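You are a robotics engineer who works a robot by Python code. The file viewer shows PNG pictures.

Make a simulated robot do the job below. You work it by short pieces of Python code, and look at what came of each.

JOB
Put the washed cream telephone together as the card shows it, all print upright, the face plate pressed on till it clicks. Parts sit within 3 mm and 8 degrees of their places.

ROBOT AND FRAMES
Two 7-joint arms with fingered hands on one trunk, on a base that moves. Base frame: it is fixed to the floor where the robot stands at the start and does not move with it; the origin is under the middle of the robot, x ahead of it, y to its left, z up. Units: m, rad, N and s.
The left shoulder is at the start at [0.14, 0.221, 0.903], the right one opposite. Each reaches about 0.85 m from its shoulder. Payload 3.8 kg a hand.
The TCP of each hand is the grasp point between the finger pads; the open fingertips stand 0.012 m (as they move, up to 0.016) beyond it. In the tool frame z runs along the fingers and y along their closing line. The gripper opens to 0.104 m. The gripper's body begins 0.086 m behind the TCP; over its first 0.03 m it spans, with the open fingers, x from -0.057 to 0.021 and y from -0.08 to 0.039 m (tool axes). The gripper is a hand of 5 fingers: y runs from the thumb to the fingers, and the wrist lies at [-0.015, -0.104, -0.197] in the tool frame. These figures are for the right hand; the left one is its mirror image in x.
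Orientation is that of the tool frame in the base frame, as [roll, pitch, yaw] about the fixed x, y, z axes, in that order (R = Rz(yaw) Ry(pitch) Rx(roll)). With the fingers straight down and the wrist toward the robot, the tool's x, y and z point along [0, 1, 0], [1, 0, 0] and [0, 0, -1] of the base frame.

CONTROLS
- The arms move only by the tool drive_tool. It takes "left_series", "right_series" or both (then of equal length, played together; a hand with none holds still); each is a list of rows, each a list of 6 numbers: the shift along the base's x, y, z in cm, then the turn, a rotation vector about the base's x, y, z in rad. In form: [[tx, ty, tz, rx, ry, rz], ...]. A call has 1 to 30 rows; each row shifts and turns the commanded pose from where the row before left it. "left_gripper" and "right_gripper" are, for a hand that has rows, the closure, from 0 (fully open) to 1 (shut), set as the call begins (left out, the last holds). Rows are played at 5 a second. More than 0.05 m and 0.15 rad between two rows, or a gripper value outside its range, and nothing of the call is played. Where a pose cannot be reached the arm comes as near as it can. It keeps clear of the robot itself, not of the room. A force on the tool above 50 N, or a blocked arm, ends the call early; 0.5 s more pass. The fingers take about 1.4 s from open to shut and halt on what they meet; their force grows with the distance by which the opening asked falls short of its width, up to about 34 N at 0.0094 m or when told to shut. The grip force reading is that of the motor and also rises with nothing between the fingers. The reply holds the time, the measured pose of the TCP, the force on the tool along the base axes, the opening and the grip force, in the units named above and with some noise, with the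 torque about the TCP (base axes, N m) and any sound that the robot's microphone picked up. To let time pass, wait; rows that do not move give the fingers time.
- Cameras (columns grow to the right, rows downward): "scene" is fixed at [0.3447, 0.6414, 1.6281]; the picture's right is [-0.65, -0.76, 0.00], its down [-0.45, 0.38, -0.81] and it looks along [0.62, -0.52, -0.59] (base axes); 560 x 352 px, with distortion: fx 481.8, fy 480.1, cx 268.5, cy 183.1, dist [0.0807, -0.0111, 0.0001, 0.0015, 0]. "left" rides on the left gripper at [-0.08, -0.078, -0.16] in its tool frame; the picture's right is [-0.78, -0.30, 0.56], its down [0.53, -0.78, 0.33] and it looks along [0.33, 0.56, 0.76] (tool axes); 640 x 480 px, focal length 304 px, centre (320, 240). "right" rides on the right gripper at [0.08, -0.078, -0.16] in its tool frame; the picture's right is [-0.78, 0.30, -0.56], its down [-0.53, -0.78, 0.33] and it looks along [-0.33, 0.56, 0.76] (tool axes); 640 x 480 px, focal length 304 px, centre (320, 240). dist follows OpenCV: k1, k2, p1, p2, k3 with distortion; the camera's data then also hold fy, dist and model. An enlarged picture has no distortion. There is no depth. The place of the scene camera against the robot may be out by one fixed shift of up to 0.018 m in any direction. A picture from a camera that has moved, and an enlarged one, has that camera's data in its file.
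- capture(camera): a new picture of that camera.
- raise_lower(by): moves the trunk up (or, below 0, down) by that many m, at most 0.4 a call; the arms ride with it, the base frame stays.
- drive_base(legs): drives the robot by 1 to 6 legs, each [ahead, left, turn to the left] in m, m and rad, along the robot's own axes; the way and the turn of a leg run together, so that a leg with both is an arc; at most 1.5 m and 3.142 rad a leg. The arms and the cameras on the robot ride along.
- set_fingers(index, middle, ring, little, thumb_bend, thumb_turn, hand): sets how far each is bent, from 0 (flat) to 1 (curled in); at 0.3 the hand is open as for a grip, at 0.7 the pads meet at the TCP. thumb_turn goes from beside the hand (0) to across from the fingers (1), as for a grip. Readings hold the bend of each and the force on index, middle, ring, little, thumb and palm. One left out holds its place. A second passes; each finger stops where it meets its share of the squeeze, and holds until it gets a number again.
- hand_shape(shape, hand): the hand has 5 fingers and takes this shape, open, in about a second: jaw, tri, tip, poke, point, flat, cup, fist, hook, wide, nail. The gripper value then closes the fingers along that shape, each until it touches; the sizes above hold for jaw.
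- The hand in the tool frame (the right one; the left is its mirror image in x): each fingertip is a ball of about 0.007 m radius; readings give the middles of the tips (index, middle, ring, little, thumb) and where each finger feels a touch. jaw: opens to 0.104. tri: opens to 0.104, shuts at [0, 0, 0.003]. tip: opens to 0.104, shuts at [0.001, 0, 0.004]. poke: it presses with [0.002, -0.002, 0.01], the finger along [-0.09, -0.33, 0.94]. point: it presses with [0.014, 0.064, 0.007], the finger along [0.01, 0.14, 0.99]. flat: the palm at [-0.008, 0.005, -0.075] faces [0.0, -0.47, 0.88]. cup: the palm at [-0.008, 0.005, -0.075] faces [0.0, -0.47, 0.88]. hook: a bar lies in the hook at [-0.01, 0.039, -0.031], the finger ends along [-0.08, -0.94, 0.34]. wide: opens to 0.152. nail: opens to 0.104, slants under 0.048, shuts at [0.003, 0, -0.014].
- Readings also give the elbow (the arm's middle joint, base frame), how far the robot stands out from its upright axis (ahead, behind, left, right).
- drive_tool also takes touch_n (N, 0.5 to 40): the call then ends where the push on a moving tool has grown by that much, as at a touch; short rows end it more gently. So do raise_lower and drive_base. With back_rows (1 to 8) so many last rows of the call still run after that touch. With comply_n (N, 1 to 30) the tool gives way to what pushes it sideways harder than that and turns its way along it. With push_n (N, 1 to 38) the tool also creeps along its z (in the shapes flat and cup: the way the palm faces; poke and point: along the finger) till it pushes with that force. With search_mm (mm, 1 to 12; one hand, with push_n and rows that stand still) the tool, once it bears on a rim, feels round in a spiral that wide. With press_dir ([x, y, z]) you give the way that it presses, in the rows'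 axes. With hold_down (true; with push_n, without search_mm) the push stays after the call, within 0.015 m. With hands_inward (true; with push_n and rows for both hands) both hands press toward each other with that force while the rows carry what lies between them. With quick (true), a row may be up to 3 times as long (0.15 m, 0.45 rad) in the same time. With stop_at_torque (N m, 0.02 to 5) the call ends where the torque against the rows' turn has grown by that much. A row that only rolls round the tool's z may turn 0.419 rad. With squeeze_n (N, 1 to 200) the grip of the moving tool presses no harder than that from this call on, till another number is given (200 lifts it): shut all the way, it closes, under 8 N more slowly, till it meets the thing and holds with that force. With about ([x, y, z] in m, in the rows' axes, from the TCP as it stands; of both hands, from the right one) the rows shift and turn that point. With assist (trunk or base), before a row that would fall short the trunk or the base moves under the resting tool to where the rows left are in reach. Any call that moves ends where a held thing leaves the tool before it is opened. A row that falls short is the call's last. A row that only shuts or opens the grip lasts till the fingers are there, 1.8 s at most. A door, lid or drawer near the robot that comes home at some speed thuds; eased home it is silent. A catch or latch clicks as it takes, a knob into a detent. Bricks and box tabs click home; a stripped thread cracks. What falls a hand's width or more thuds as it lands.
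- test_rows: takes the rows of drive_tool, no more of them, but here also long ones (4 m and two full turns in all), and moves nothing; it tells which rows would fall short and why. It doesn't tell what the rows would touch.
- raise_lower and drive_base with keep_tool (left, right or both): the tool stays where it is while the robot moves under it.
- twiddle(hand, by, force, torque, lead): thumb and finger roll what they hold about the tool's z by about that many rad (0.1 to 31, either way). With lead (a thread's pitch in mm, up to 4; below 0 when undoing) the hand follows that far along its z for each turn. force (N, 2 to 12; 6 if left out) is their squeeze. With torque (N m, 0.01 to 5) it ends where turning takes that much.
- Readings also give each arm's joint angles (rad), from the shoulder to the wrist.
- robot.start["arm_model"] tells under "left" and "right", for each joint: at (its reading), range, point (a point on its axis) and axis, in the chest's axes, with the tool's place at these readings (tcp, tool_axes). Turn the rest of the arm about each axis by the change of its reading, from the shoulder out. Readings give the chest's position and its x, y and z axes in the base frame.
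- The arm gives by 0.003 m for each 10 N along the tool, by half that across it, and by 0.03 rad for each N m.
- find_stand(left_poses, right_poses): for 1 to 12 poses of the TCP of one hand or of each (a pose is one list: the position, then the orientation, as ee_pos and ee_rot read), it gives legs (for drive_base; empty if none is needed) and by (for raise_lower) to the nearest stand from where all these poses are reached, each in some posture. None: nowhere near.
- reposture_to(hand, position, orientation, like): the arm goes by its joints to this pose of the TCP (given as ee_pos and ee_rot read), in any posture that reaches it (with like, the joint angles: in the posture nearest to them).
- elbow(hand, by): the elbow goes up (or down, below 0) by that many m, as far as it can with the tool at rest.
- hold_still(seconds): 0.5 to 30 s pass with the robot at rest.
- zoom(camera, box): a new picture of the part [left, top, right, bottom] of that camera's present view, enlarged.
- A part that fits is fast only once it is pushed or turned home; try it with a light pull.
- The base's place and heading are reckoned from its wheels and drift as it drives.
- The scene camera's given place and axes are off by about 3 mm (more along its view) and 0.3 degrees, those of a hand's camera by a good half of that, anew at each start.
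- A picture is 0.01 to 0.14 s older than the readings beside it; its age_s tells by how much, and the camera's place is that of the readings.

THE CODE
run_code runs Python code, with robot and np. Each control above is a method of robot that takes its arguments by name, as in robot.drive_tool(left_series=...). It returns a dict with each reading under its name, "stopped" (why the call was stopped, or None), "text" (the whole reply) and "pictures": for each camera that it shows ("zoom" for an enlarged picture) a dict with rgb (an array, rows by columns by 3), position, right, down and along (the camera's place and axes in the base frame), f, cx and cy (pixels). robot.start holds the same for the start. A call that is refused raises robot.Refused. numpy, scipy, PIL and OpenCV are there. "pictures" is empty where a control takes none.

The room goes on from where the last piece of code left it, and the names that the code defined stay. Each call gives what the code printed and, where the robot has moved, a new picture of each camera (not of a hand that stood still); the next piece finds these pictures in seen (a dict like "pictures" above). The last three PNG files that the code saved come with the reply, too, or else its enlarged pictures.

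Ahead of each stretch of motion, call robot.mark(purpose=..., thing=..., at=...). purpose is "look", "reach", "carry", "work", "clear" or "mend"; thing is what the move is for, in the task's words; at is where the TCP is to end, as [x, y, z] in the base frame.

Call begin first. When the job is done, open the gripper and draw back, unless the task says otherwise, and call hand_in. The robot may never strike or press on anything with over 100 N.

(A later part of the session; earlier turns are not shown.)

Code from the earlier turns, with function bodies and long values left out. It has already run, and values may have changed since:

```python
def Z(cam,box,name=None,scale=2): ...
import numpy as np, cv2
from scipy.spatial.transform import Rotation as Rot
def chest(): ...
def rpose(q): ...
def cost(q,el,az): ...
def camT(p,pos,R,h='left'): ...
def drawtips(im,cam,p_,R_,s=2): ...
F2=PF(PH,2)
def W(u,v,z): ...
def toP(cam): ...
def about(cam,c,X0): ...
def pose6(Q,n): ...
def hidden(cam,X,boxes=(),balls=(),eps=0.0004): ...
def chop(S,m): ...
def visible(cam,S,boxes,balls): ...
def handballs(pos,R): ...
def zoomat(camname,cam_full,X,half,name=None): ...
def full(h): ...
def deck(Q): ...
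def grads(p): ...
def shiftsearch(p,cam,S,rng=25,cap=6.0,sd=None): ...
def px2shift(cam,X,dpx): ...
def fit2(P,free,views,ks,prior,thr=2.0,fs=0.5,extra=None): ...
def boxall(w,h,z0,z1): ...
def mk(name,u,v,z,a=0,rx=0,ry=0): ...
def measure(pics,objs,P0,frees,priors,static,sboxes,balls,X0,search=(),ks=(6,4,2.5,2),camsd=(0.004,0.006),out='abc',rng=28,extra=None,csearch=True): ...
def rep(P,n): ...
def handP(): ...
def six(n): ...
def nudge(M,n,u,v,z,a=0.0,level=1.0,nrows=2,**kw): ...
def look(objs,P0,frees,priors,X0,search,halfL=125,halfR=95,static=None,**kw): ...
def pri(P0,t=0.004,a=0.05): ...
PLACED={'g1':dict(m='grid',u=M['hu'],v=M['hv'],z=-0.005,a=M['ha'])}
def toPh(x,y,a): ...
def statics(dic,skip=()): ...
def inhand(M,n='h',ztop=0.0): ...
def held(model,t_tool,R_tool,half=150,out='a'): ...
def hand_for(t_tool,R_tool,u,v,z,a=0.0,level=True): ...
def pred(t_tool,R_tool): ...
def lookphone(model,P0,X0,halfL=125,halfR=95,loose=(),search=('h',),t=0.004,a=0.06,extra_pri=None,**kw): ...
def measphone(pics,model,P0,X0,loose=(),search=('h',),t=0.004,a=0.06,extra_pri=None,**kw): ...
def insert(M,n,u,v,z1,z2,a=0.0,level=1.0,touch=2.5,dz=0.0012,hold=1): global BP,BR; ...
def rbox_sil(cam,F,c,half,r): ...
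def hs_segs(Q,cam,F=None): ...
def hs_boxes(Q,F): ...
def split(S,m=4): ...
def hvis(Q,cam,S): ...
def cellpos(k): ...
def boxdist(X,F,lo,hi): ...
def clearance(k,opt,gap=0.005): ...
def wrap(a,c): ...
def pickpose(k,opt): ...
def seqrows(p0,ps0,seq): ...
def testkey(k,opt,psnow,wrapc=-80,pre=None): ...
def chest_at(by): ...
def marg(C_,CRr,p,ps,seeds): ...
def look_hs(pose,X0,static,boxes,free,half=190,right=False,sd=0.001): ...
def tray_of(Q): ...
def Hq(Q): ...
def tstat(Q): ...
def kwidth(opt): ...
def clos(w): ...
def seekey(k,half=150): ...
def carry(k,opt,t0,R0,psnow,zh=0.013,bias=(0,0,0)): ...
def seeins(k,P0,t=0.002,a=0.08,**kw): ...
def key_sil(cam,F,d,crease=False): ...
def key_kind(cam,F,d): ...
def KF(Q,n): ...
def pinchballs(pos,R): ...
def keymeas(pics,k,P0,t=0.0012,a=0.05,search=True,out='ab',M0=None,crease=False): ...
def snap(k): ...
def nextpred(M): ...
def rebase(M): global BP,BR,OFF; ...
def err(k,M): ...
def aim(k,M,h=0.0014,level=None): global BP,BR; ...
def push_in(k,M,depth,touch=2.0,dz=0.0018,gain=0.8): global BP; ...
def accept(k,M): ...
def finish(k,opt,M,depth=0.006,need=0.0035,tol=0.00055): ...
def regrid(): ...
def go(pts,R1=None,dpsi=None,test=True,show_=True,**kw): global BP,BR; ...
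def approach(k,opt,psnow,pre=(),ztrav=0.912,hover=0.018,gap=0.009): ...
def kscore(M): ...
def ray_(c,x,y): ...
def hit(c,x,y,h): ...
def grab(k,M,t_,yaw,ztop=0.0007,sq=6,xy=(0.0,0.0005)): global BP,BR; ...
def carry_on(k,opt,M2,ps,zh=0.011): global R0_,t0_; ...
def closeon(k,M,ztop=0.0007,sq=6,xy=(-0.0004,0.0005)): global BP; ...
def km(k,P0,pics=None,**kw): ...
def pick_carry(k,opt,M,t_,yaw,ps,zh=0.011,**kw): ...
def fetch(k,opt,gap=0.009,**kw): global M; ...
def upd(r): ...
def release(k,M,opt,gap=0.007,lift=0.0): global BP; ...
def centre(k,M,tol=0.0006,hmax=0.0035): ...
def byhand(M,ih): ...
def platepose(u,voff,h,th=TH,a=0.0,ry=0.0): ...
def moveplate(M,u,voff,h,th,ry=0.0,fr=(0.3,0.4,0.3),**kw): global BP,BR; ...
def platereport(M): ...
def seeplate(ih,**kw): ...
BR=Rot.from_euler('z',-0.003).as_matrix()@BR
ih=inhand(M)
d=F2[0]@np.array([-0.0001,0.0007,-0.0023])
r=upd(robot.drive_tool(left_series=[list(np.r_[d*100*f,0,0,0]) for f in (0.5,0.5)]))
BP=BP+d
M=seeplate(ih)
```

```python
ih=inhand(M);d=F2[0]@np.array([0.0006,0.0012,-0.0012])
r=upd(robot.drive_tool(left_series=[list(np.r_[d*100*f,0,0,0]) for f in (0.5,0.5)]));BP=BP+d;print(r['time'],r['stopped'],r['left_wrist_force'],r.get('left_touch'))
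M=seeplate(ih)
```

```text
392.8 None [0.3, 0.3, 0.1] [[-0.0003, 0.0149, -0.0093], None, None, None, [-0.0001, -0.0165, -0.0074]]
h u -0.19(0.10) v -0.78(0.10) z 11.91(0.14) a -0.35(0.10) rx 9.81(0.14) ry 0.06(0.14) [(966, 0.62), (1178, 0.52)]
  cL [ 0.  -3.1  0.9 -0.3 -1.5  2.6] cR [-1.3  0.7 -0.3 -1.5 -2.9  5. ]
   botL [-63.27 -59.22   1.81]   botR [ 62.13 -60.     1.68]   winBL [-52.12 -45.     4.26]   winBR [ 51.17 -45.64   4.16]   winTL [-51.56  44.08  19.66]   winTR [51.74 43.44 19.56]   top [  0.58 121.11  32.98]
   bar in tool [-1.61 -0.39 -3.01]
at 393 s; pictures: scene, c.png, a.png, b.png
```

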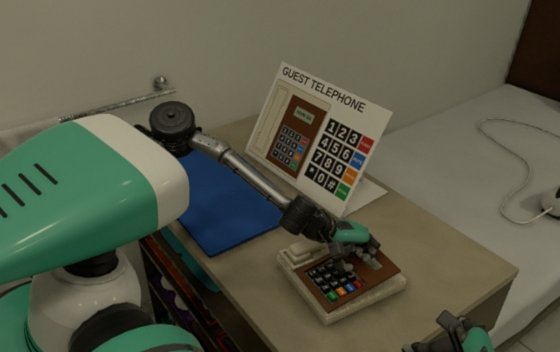

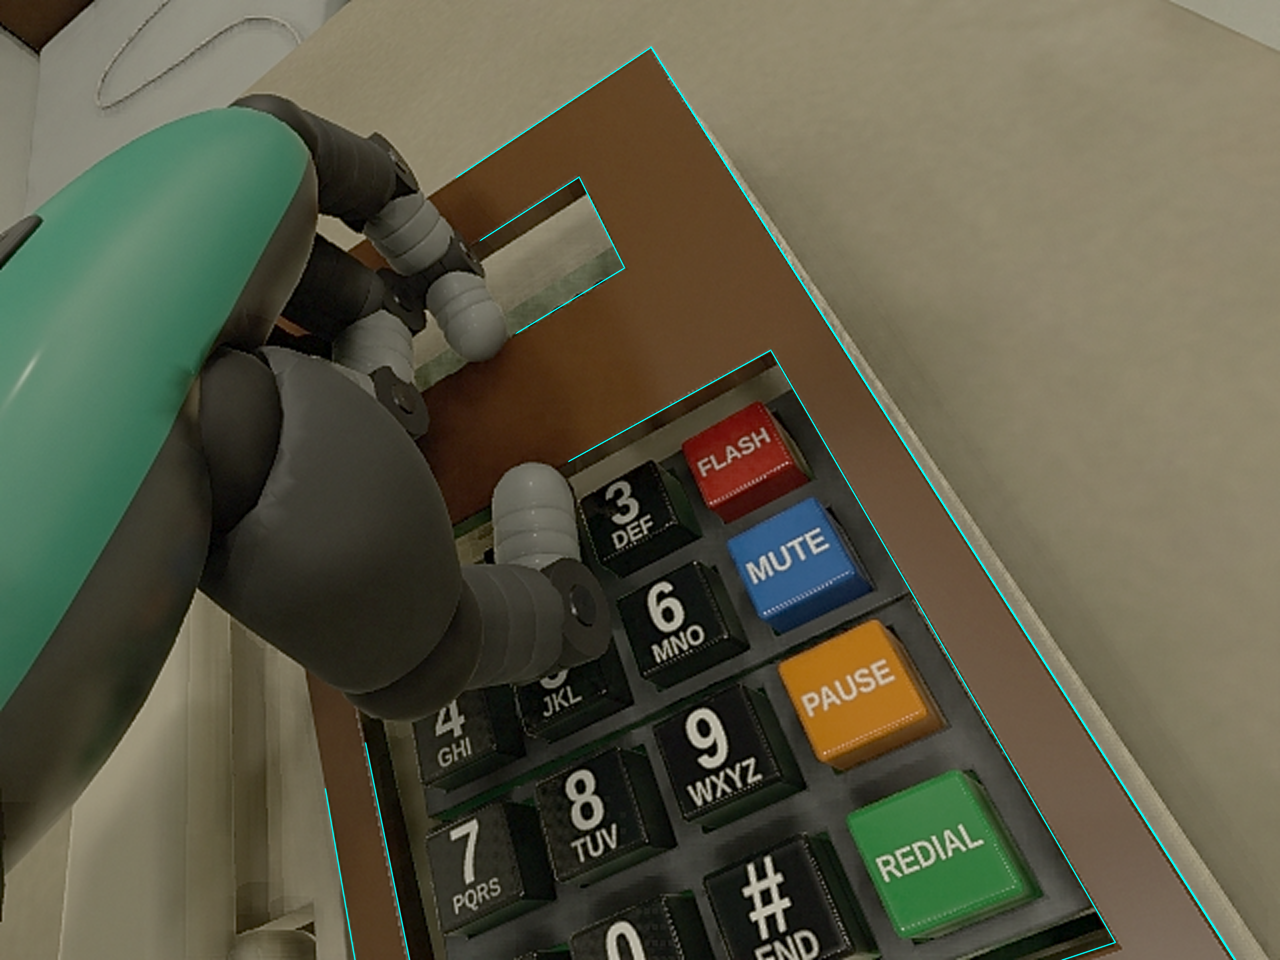

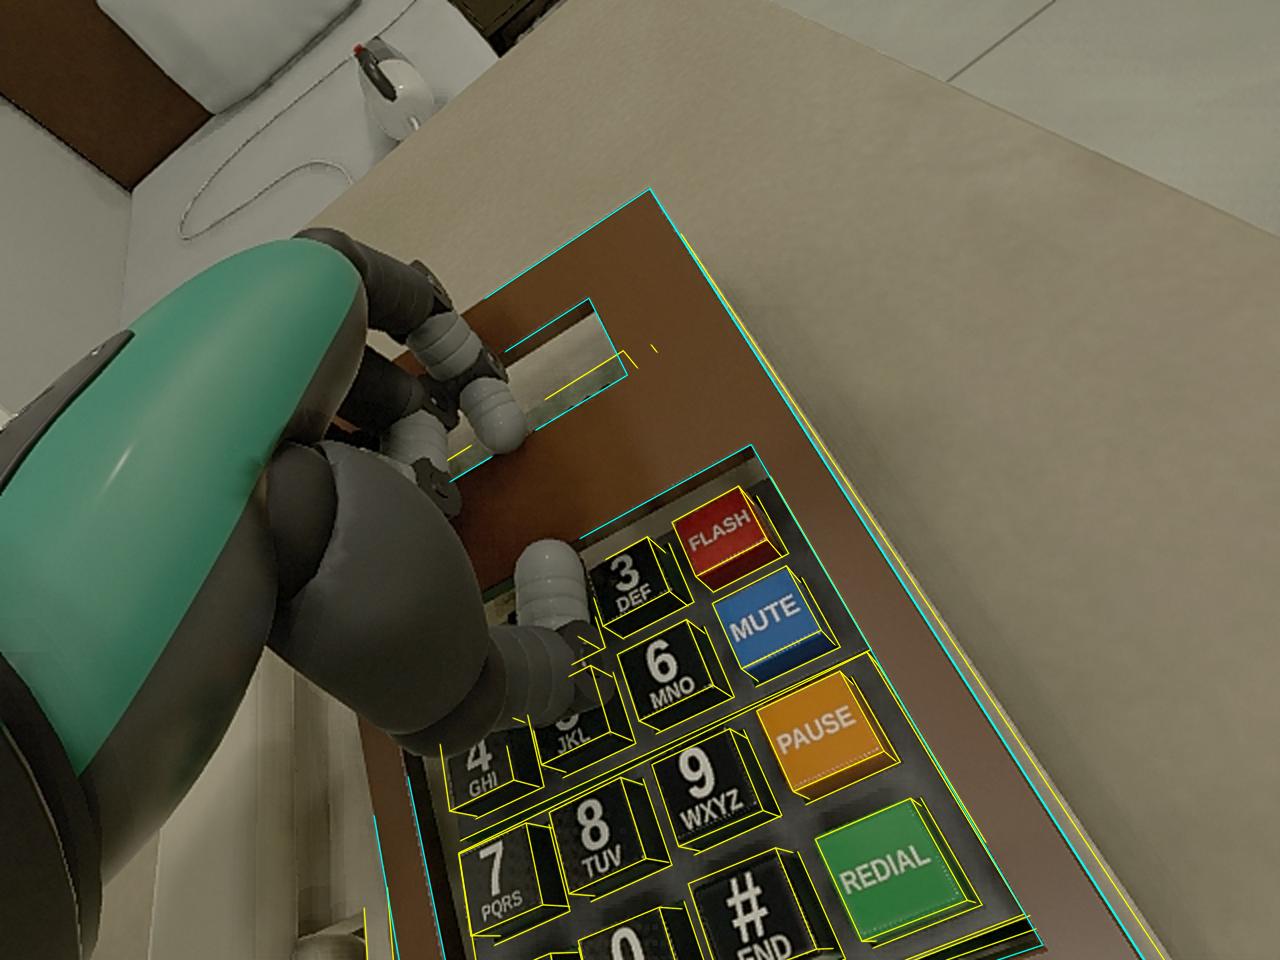

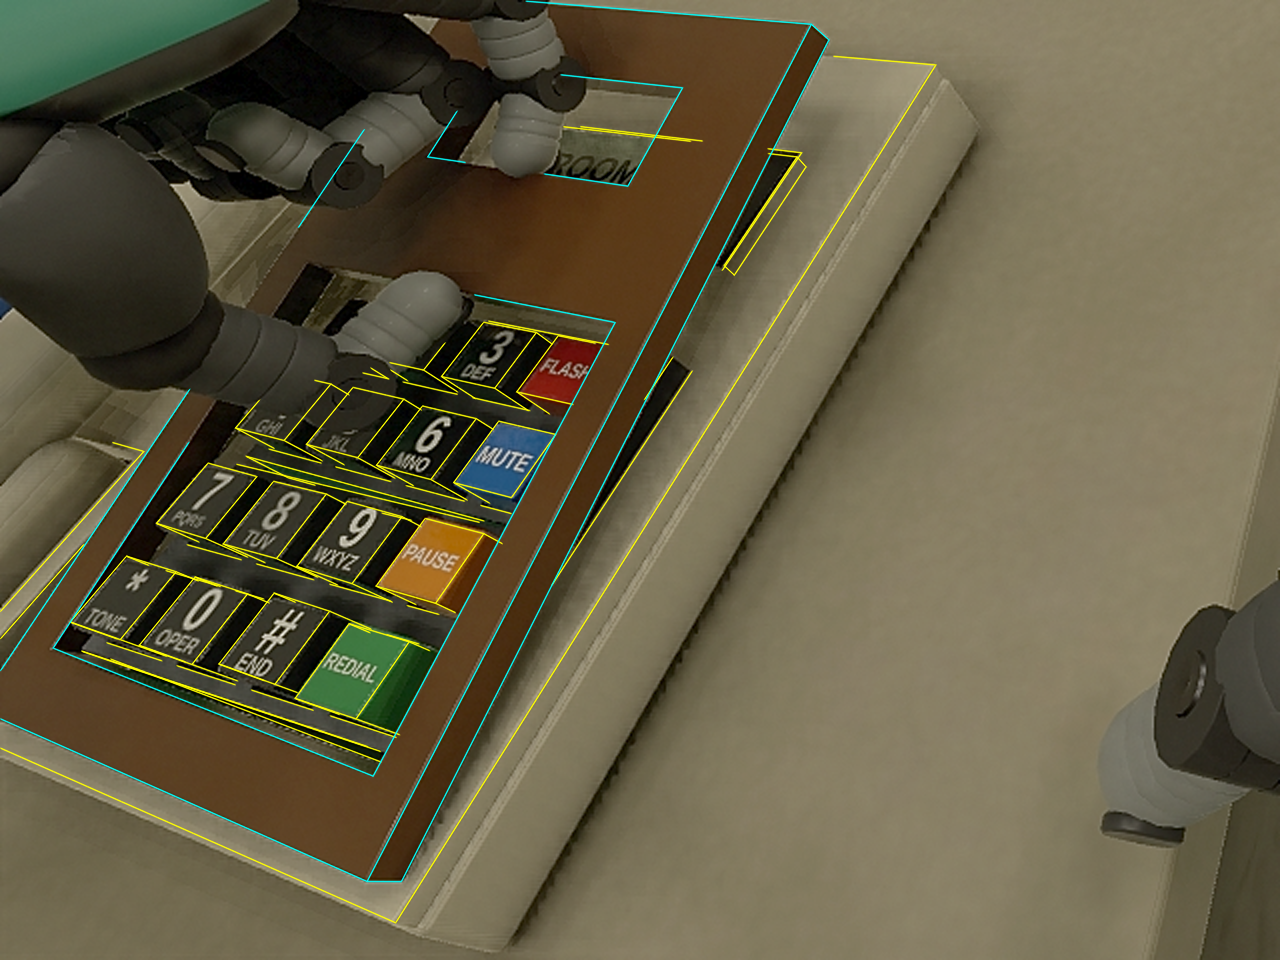

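```python
ih=inhand(M);d=F2[0]@np.array([0.0001,0.0006,-0.0013])
r=upd(robot.drive_tool(left_series=[list(np.r_[d*100*f,0,0,0.003*f]) for f in (0.5,0.5)]));BP=BP+d;BR=Rot.from_euler('z',0.003).as_matrix()@BR;print(r['time'],r['stopped'],r['left_wrist_force'],r.get('left_touch'))
M=seeplate(ih)
```

```text
393.3 None [0.9, 0.5, 0.2] [[-0.0002, 0.0149, -0.0096], None, None, None, [0.0001, -0.0159, -0.007]]
h u 0.54(0.10) v 0.56(0.10) z 11.07(0.14) a -0.75(0.10) rx 9.02(0.14) ry -0.09(0.15) [(994, 0.65), (1142, 0.62)]
  cL [ 0.9 -2.2  0.6 -0.8 -3.2 -2.5] cR [-1.3  0.8 -0.4  0.8 -4.7  1.6]
   botL [-62.92 -57.57   1.62]   botR [ 62.47 -59.22   1.81]   winBL [-51.69 -43.4    3.91]   winBR [ 51.61 -44.76   4.06]   winTL [-50.53  45.88  18.08]   winTR [52.76 44.52 18.24]   top [  2.12 122.72  30.47]
   bar in tool [-1.47 -0.36 -2.95]
at 393 s; pictures: scene, c.png, a.png, b.png
```

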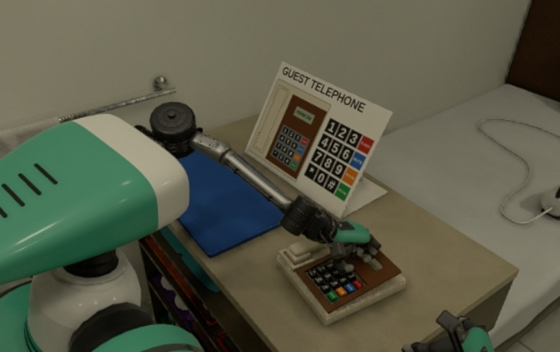

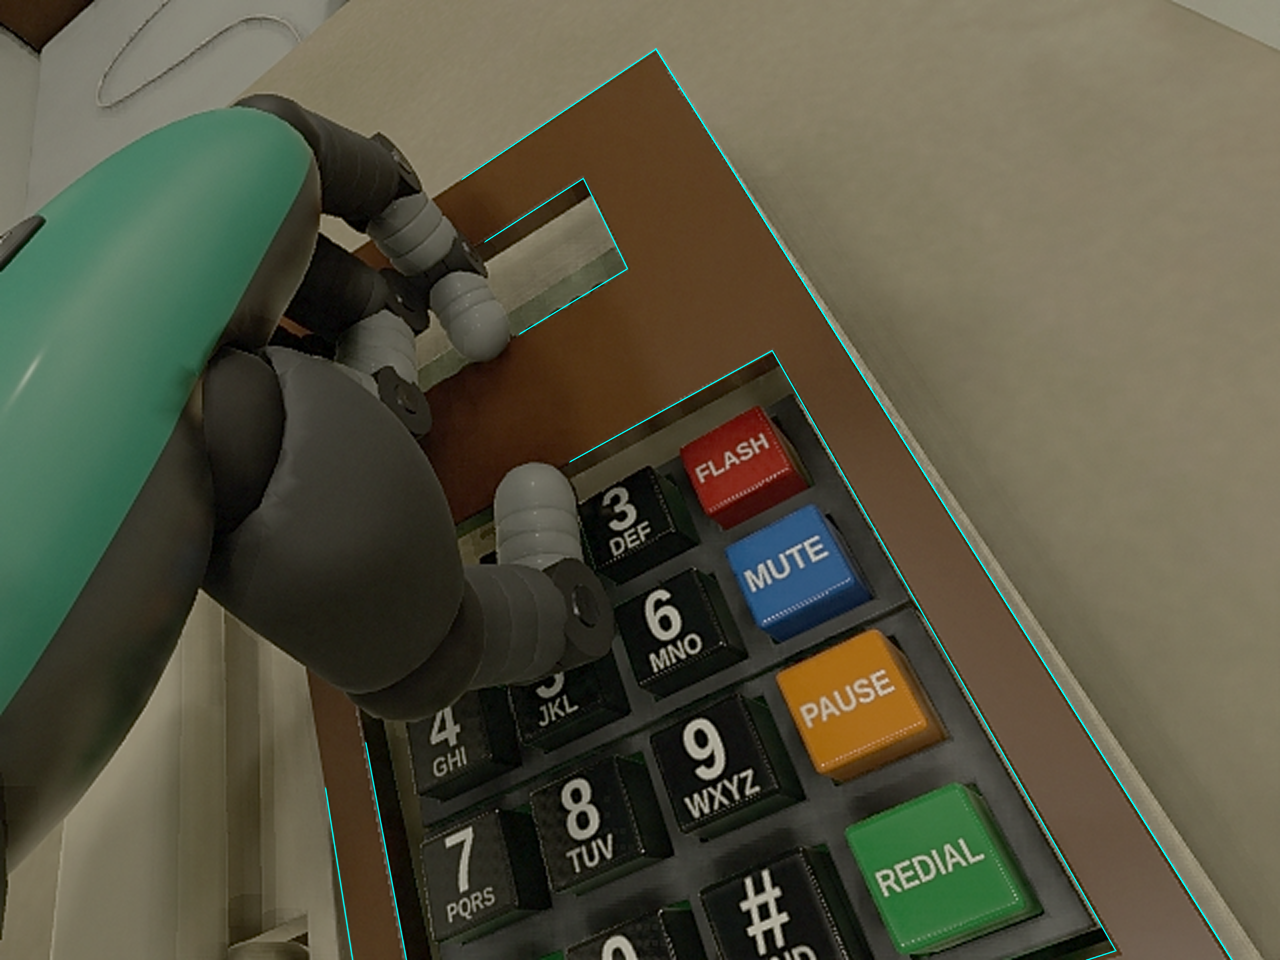

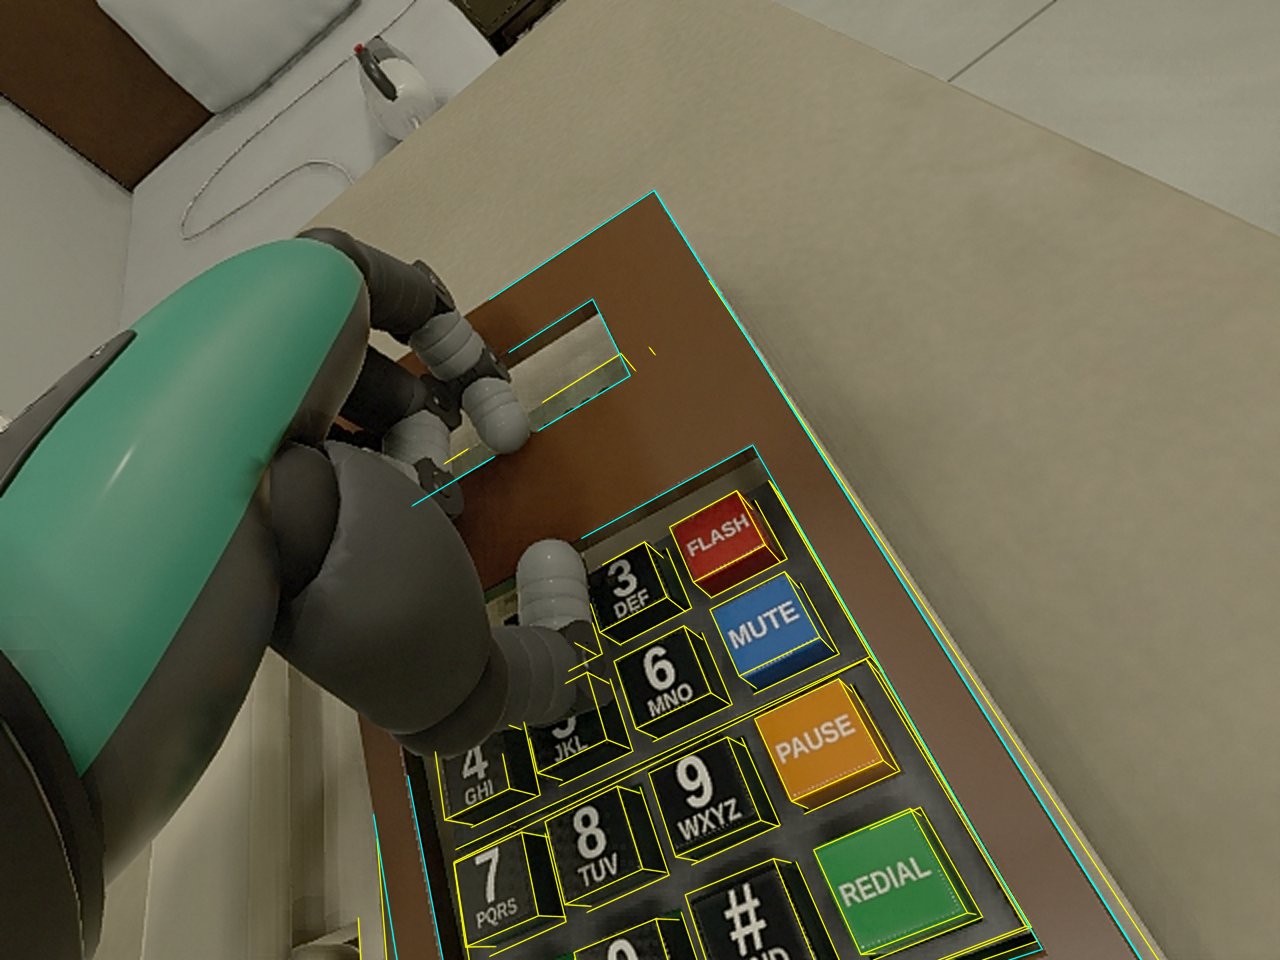

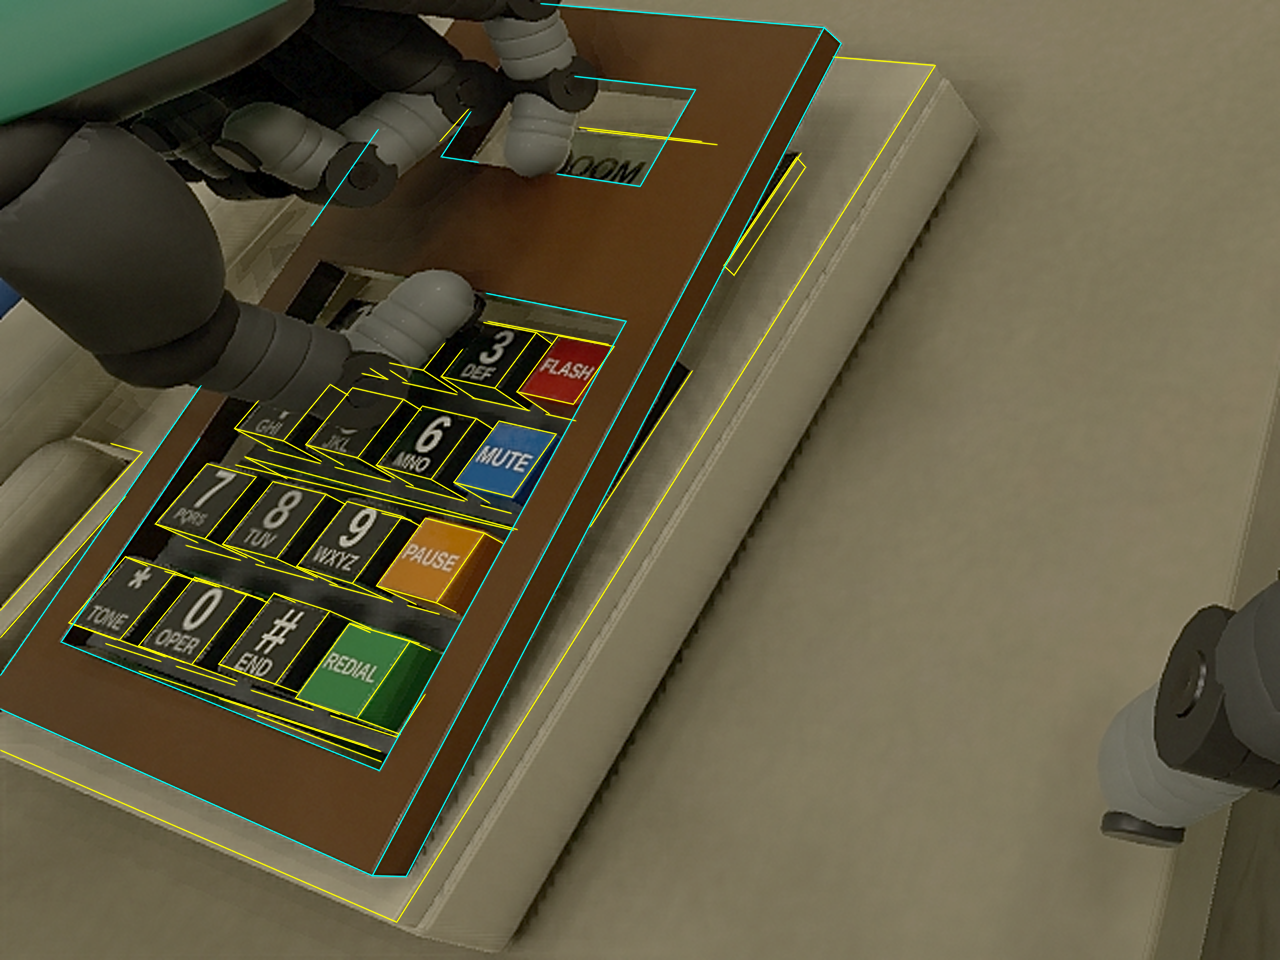

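```python
ih=inhand(M);d=F2[0]@np.array([-0.0008,-0.0006,0.0])
r=upd(robot.drive_tool(left_series=[list(np.r_[d*100*f,0,0,0.002*f]) for f in (0.5,0.5)]));BP=BP+d;BR=Rot.from_euler('z',0.002).as_matrix()@BR;print(r['time'],r['stopped'],r['left_wrist_force'],r.get('left_touch'))
M=seeplate(ih,loose=['g1'])
```

```text
393.8 None [-0.5, -0.8, 0.1] [[0.0005, 0.0149, -0.0086], None, None, None, [0.0002, -0.0169, -0.0084]]
h u 0.04(0.10) v 0.57(0.10) z 11.02(0.14) a -0.48(0.10) rx 8.91(0.14) ry 0.08(0.15) [(990, 0.49), (1192, 0.57)]
  g1 0.49 -21.67 0.15  cL [ 0.8 -1.6  0.5 -0.6 -4.1 -3.9] cR [-1.1  0.8 -0.2 -0.7 -2.3  3.7]
   botL [-63.16 -57.88   1.86]   botR [ 62.23 -58.92   1.69]   winBL [-51.99 -43.65   4.09]   winBR [ 51.31 -44.51   3.95]   winTL [-51.23  45.66  18.09]   winTR [52.07 44.8  17.95]   top [  1.08 122.78  30.18]
   bar in tool [-1.54 -0.37 -2.92]
at 394 s; pictures: scene, c.png, a.png, b.png
```

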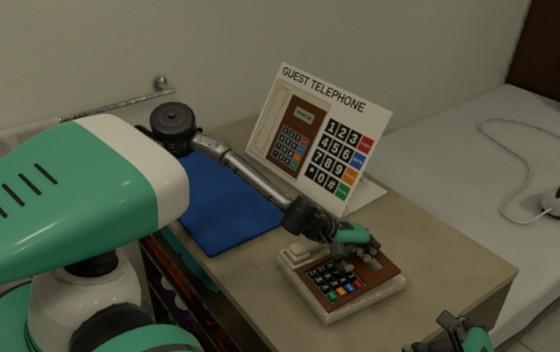

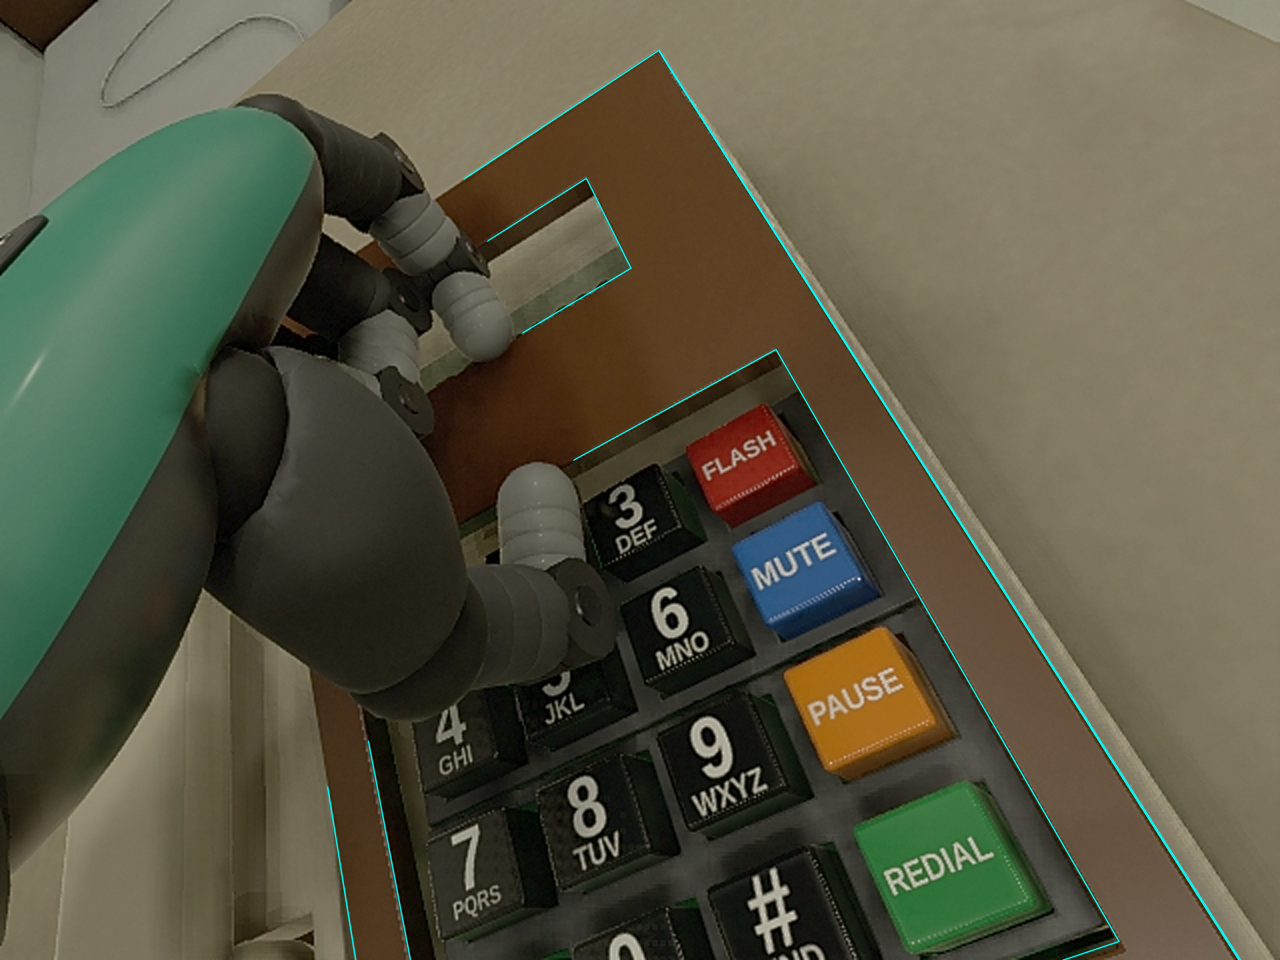

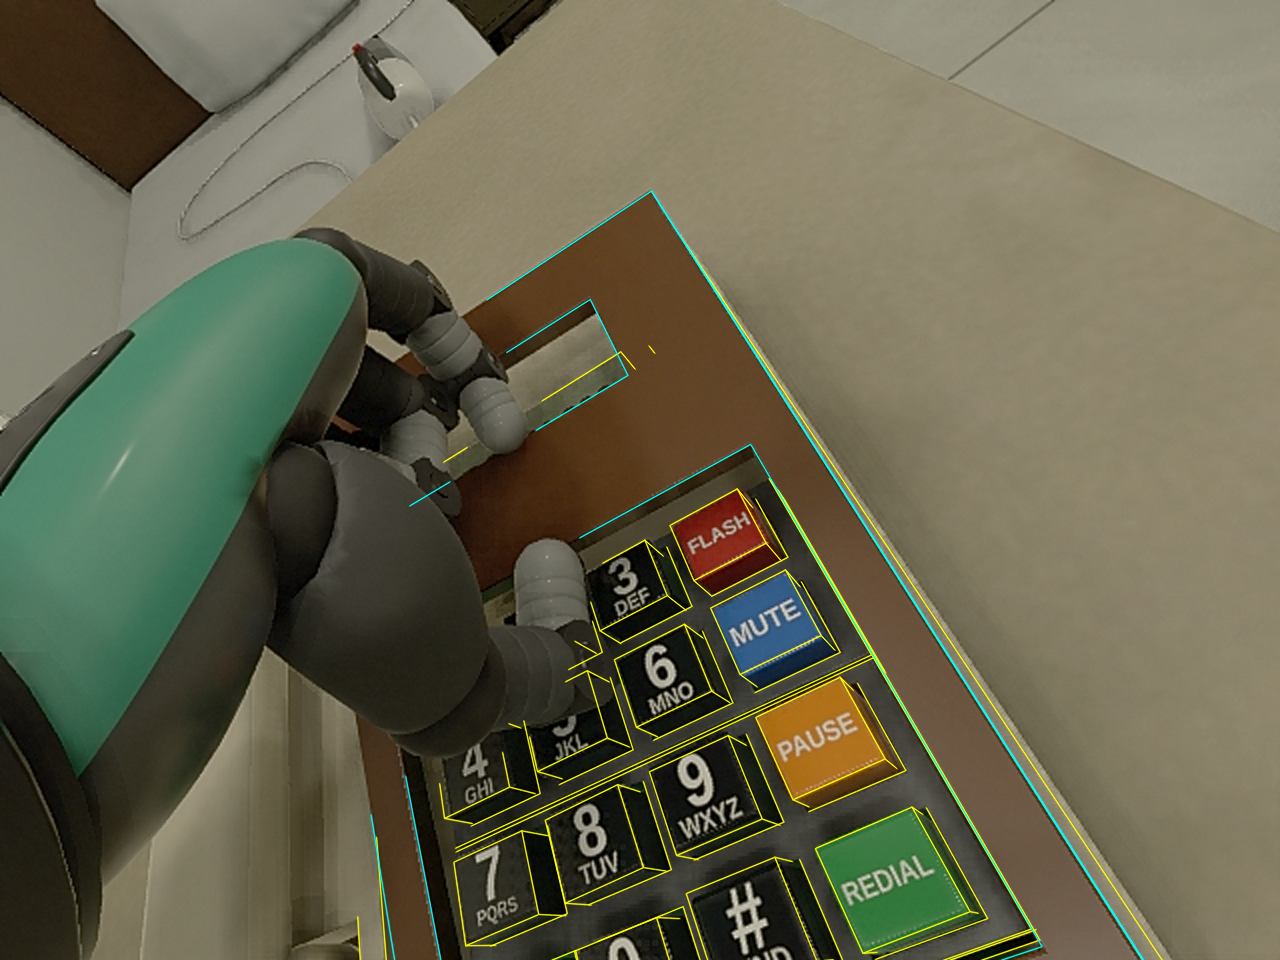

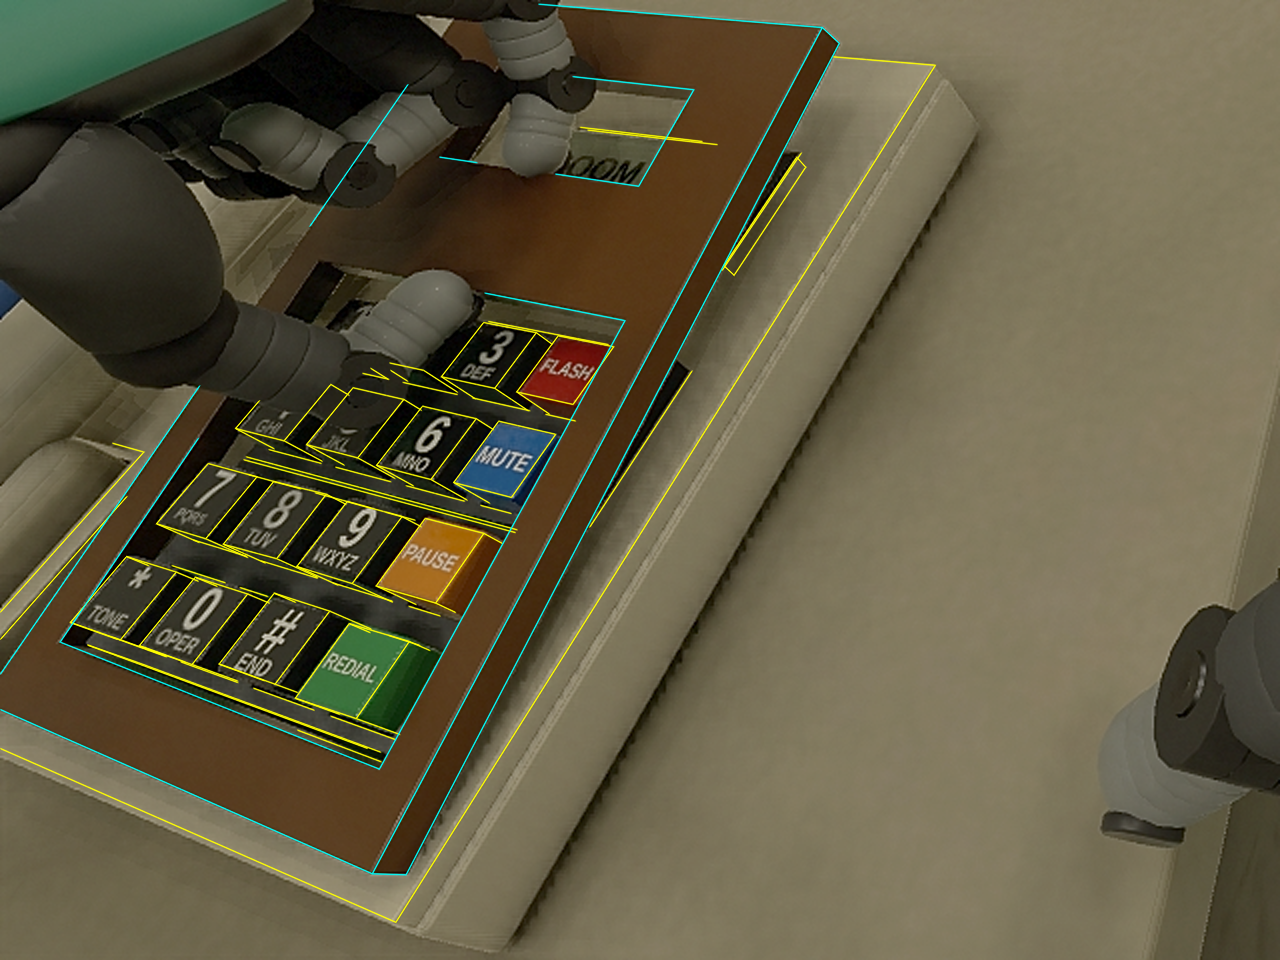

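```python
PLACED['g1'].update(u=M['g1u'],v=M['g1v'],a=M['g1a'])
for k in '789':
    pass
for k in ['7','8','9','PAUSE','*','0','#','REDIAL']:
    u,v,a=cellpos(k);PLACED['k'+k].update(u=u,v=v,a=a)
ih=inhand(M);d=F2[0]@np.array([-0.0002,-0.0007,0.0])
r=upd(robot.drive_tool(left_series=[list(np.r_[d*100*f,0,0,0]) for f in (0.5,0.5)]));BP=BP+d;print(r['time'],r['stopped'],r['left_wrist_force'],r.get('left_touch'))
M=seeplate(ih,loose=['g1'])
```

```text
394.6 None [-0.6, 0.8, 0.7] [[-0.0004, 0.0153, -0.0092], None, None, None, [0.0003, -0.0163, -0.0083]]
h u -1.16(0.12) v 0.13(0.10) z 10.42(0.14) a -0.41(0.10) rx 8.85(0.14) ry -0.08(0.12) [(947, 0.66), (1231, 0.49)]
  g1 0.02 -21.36 -0.11  cL [-0.2 -1.  -0.7  1.8  4.5  0.2] cR [-1.9  1.1 -1.2  2.9 -2.9  0.7]
   botL [-64.27 -58.41   1.14]   botR [ 61.13 -59.31   1.32]   winBL [-53.12 -44.16   3.38]   winBR [ 50.18 -44.9    3.53]   winTL [-52.5   45.16  17.3 ]   winTR [50.8  44.42 17.45]   top [ -0.31 122.35  29.45]
   bar in tool [-1.64 -0.61 -3.28]
at 395 s; pictures: scene, c.png, a.png, b.png
```

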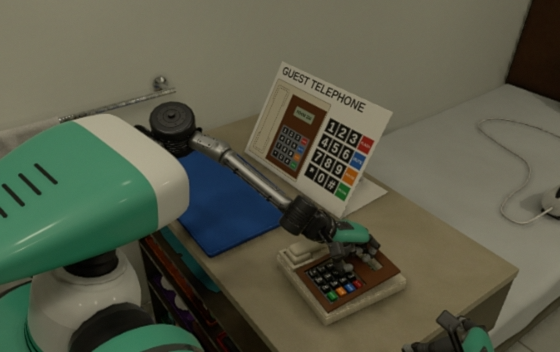

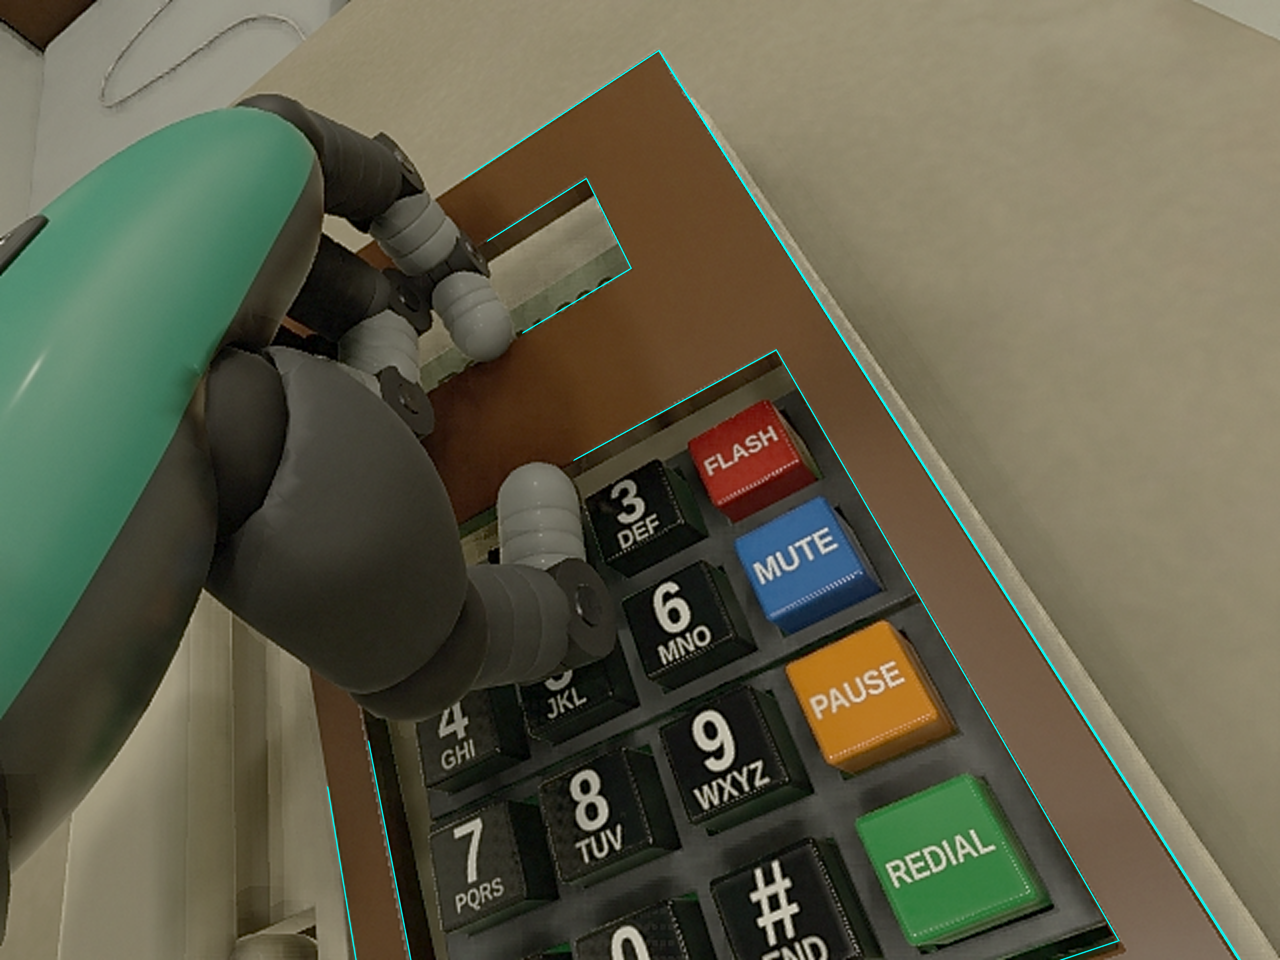

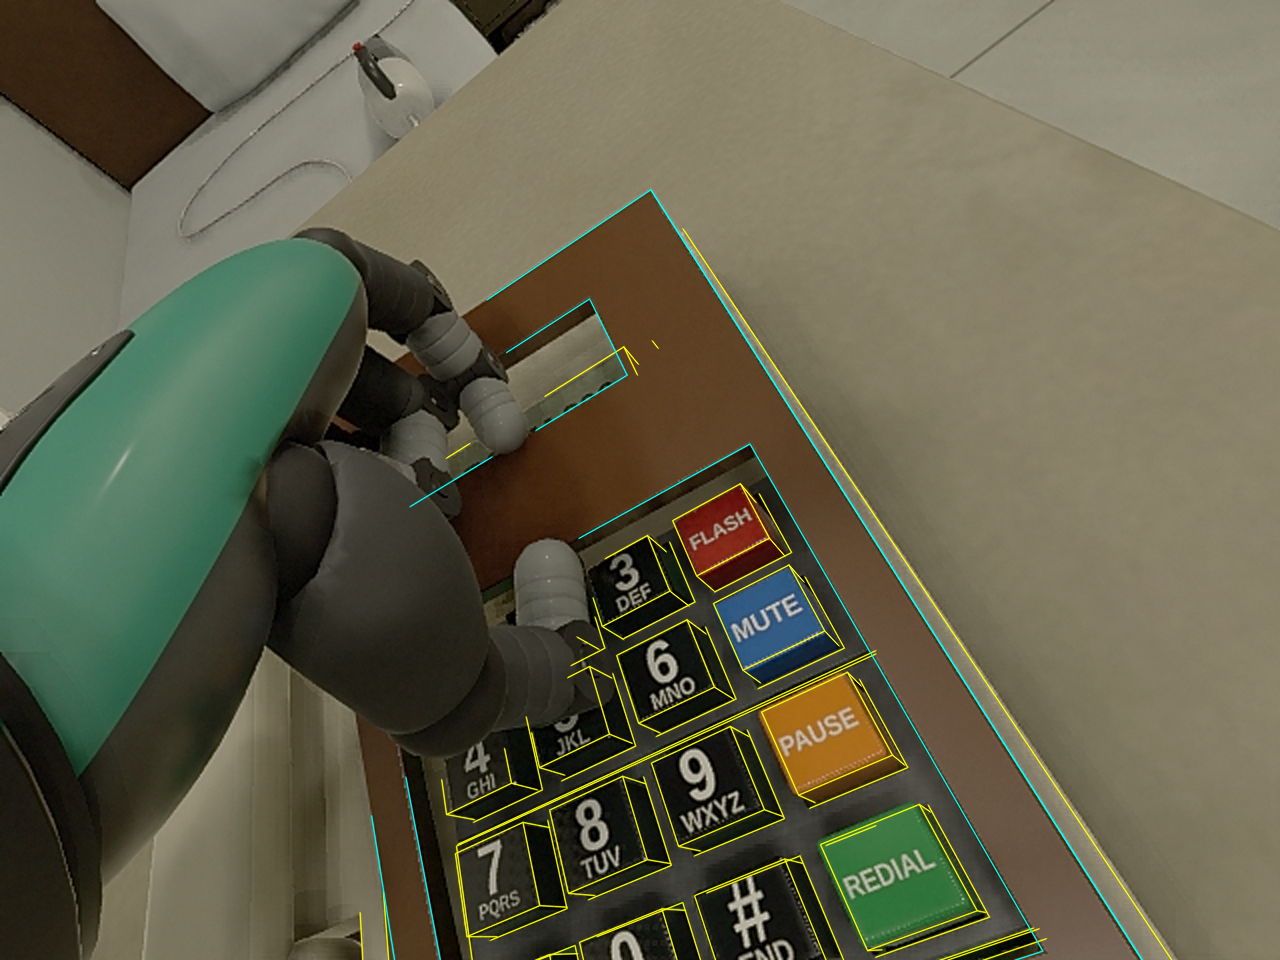

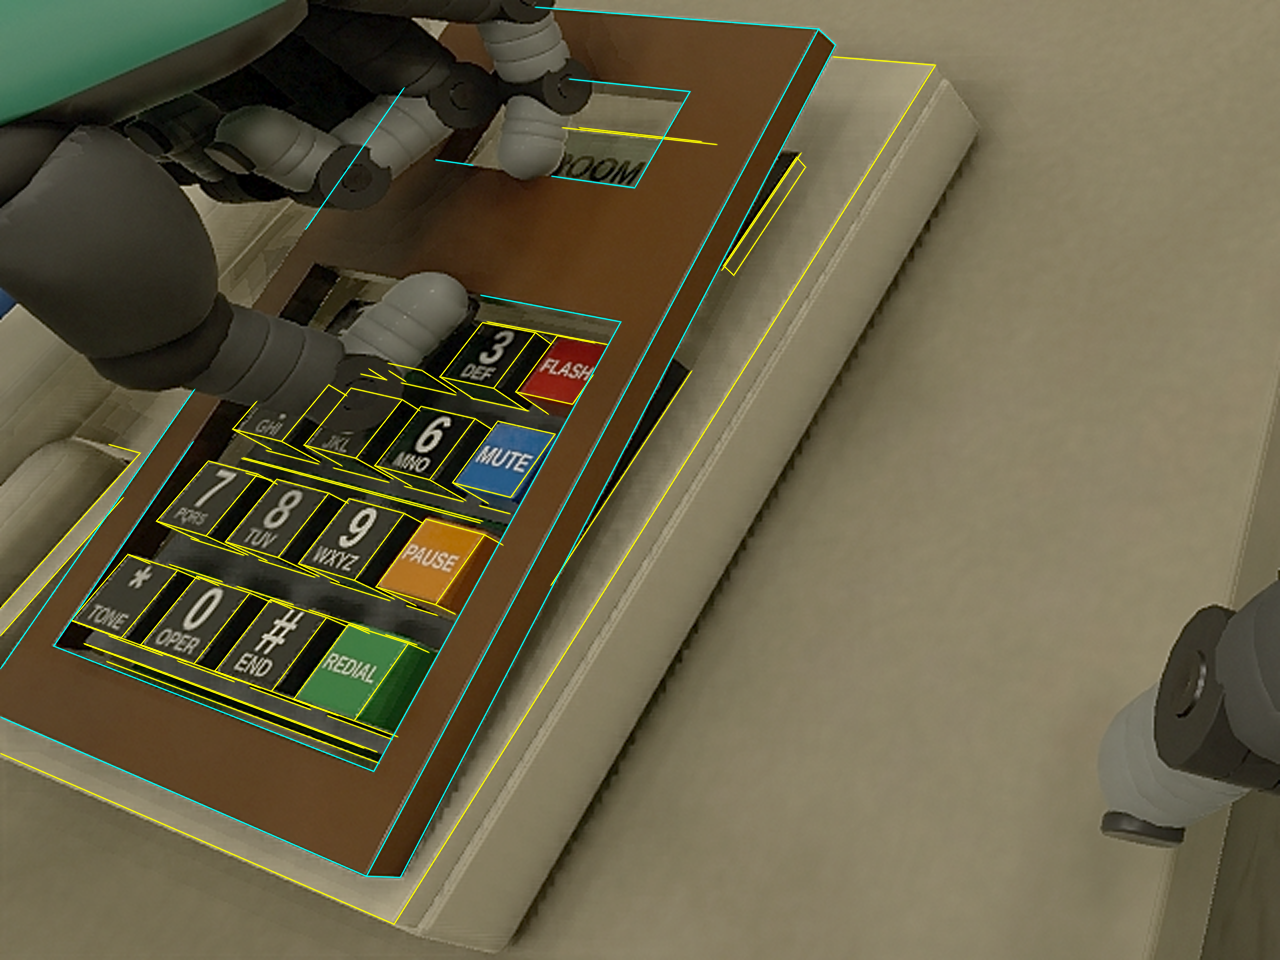

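```python
ih=inhand(M)
M=seeplate(ih,loose=['g1','g2'])
z=Z('right',[60,270,190,420],'c')
```

```text
h u -1.34(0.11) v 0.37(0.10) z 10.28(0.14) a -0.47(0.10) rx 8.91(0.14) ry -0.06(0.12) [(953, 0.55), (1234, 0.51)]
  g1 -0.13 -21.09 -0.15  g2 0.25 23.04 0.15  cL [-0.4 -0.7 -0.8  2.4  4.3 -0.9] cR [-2.2  1.4 -1.4  4.4 -2.  -0.6]
   botL [-64.51 -58.1    0.97]   botR [ 60.88 -59.12   1.1 ]   winBL [-53.35 -43.87   3.23]   winBR [ 49.95 -44.71   3.34]   winTL [-52.63  45.44  17.23]   winTR [50.66 44.6  17.33]   top [ -0.37 122.57  29.44]
   bar in tool [-1.64 -0.68 -3.31]
at 395 s; pictures: a.png, b.png, c.png
```

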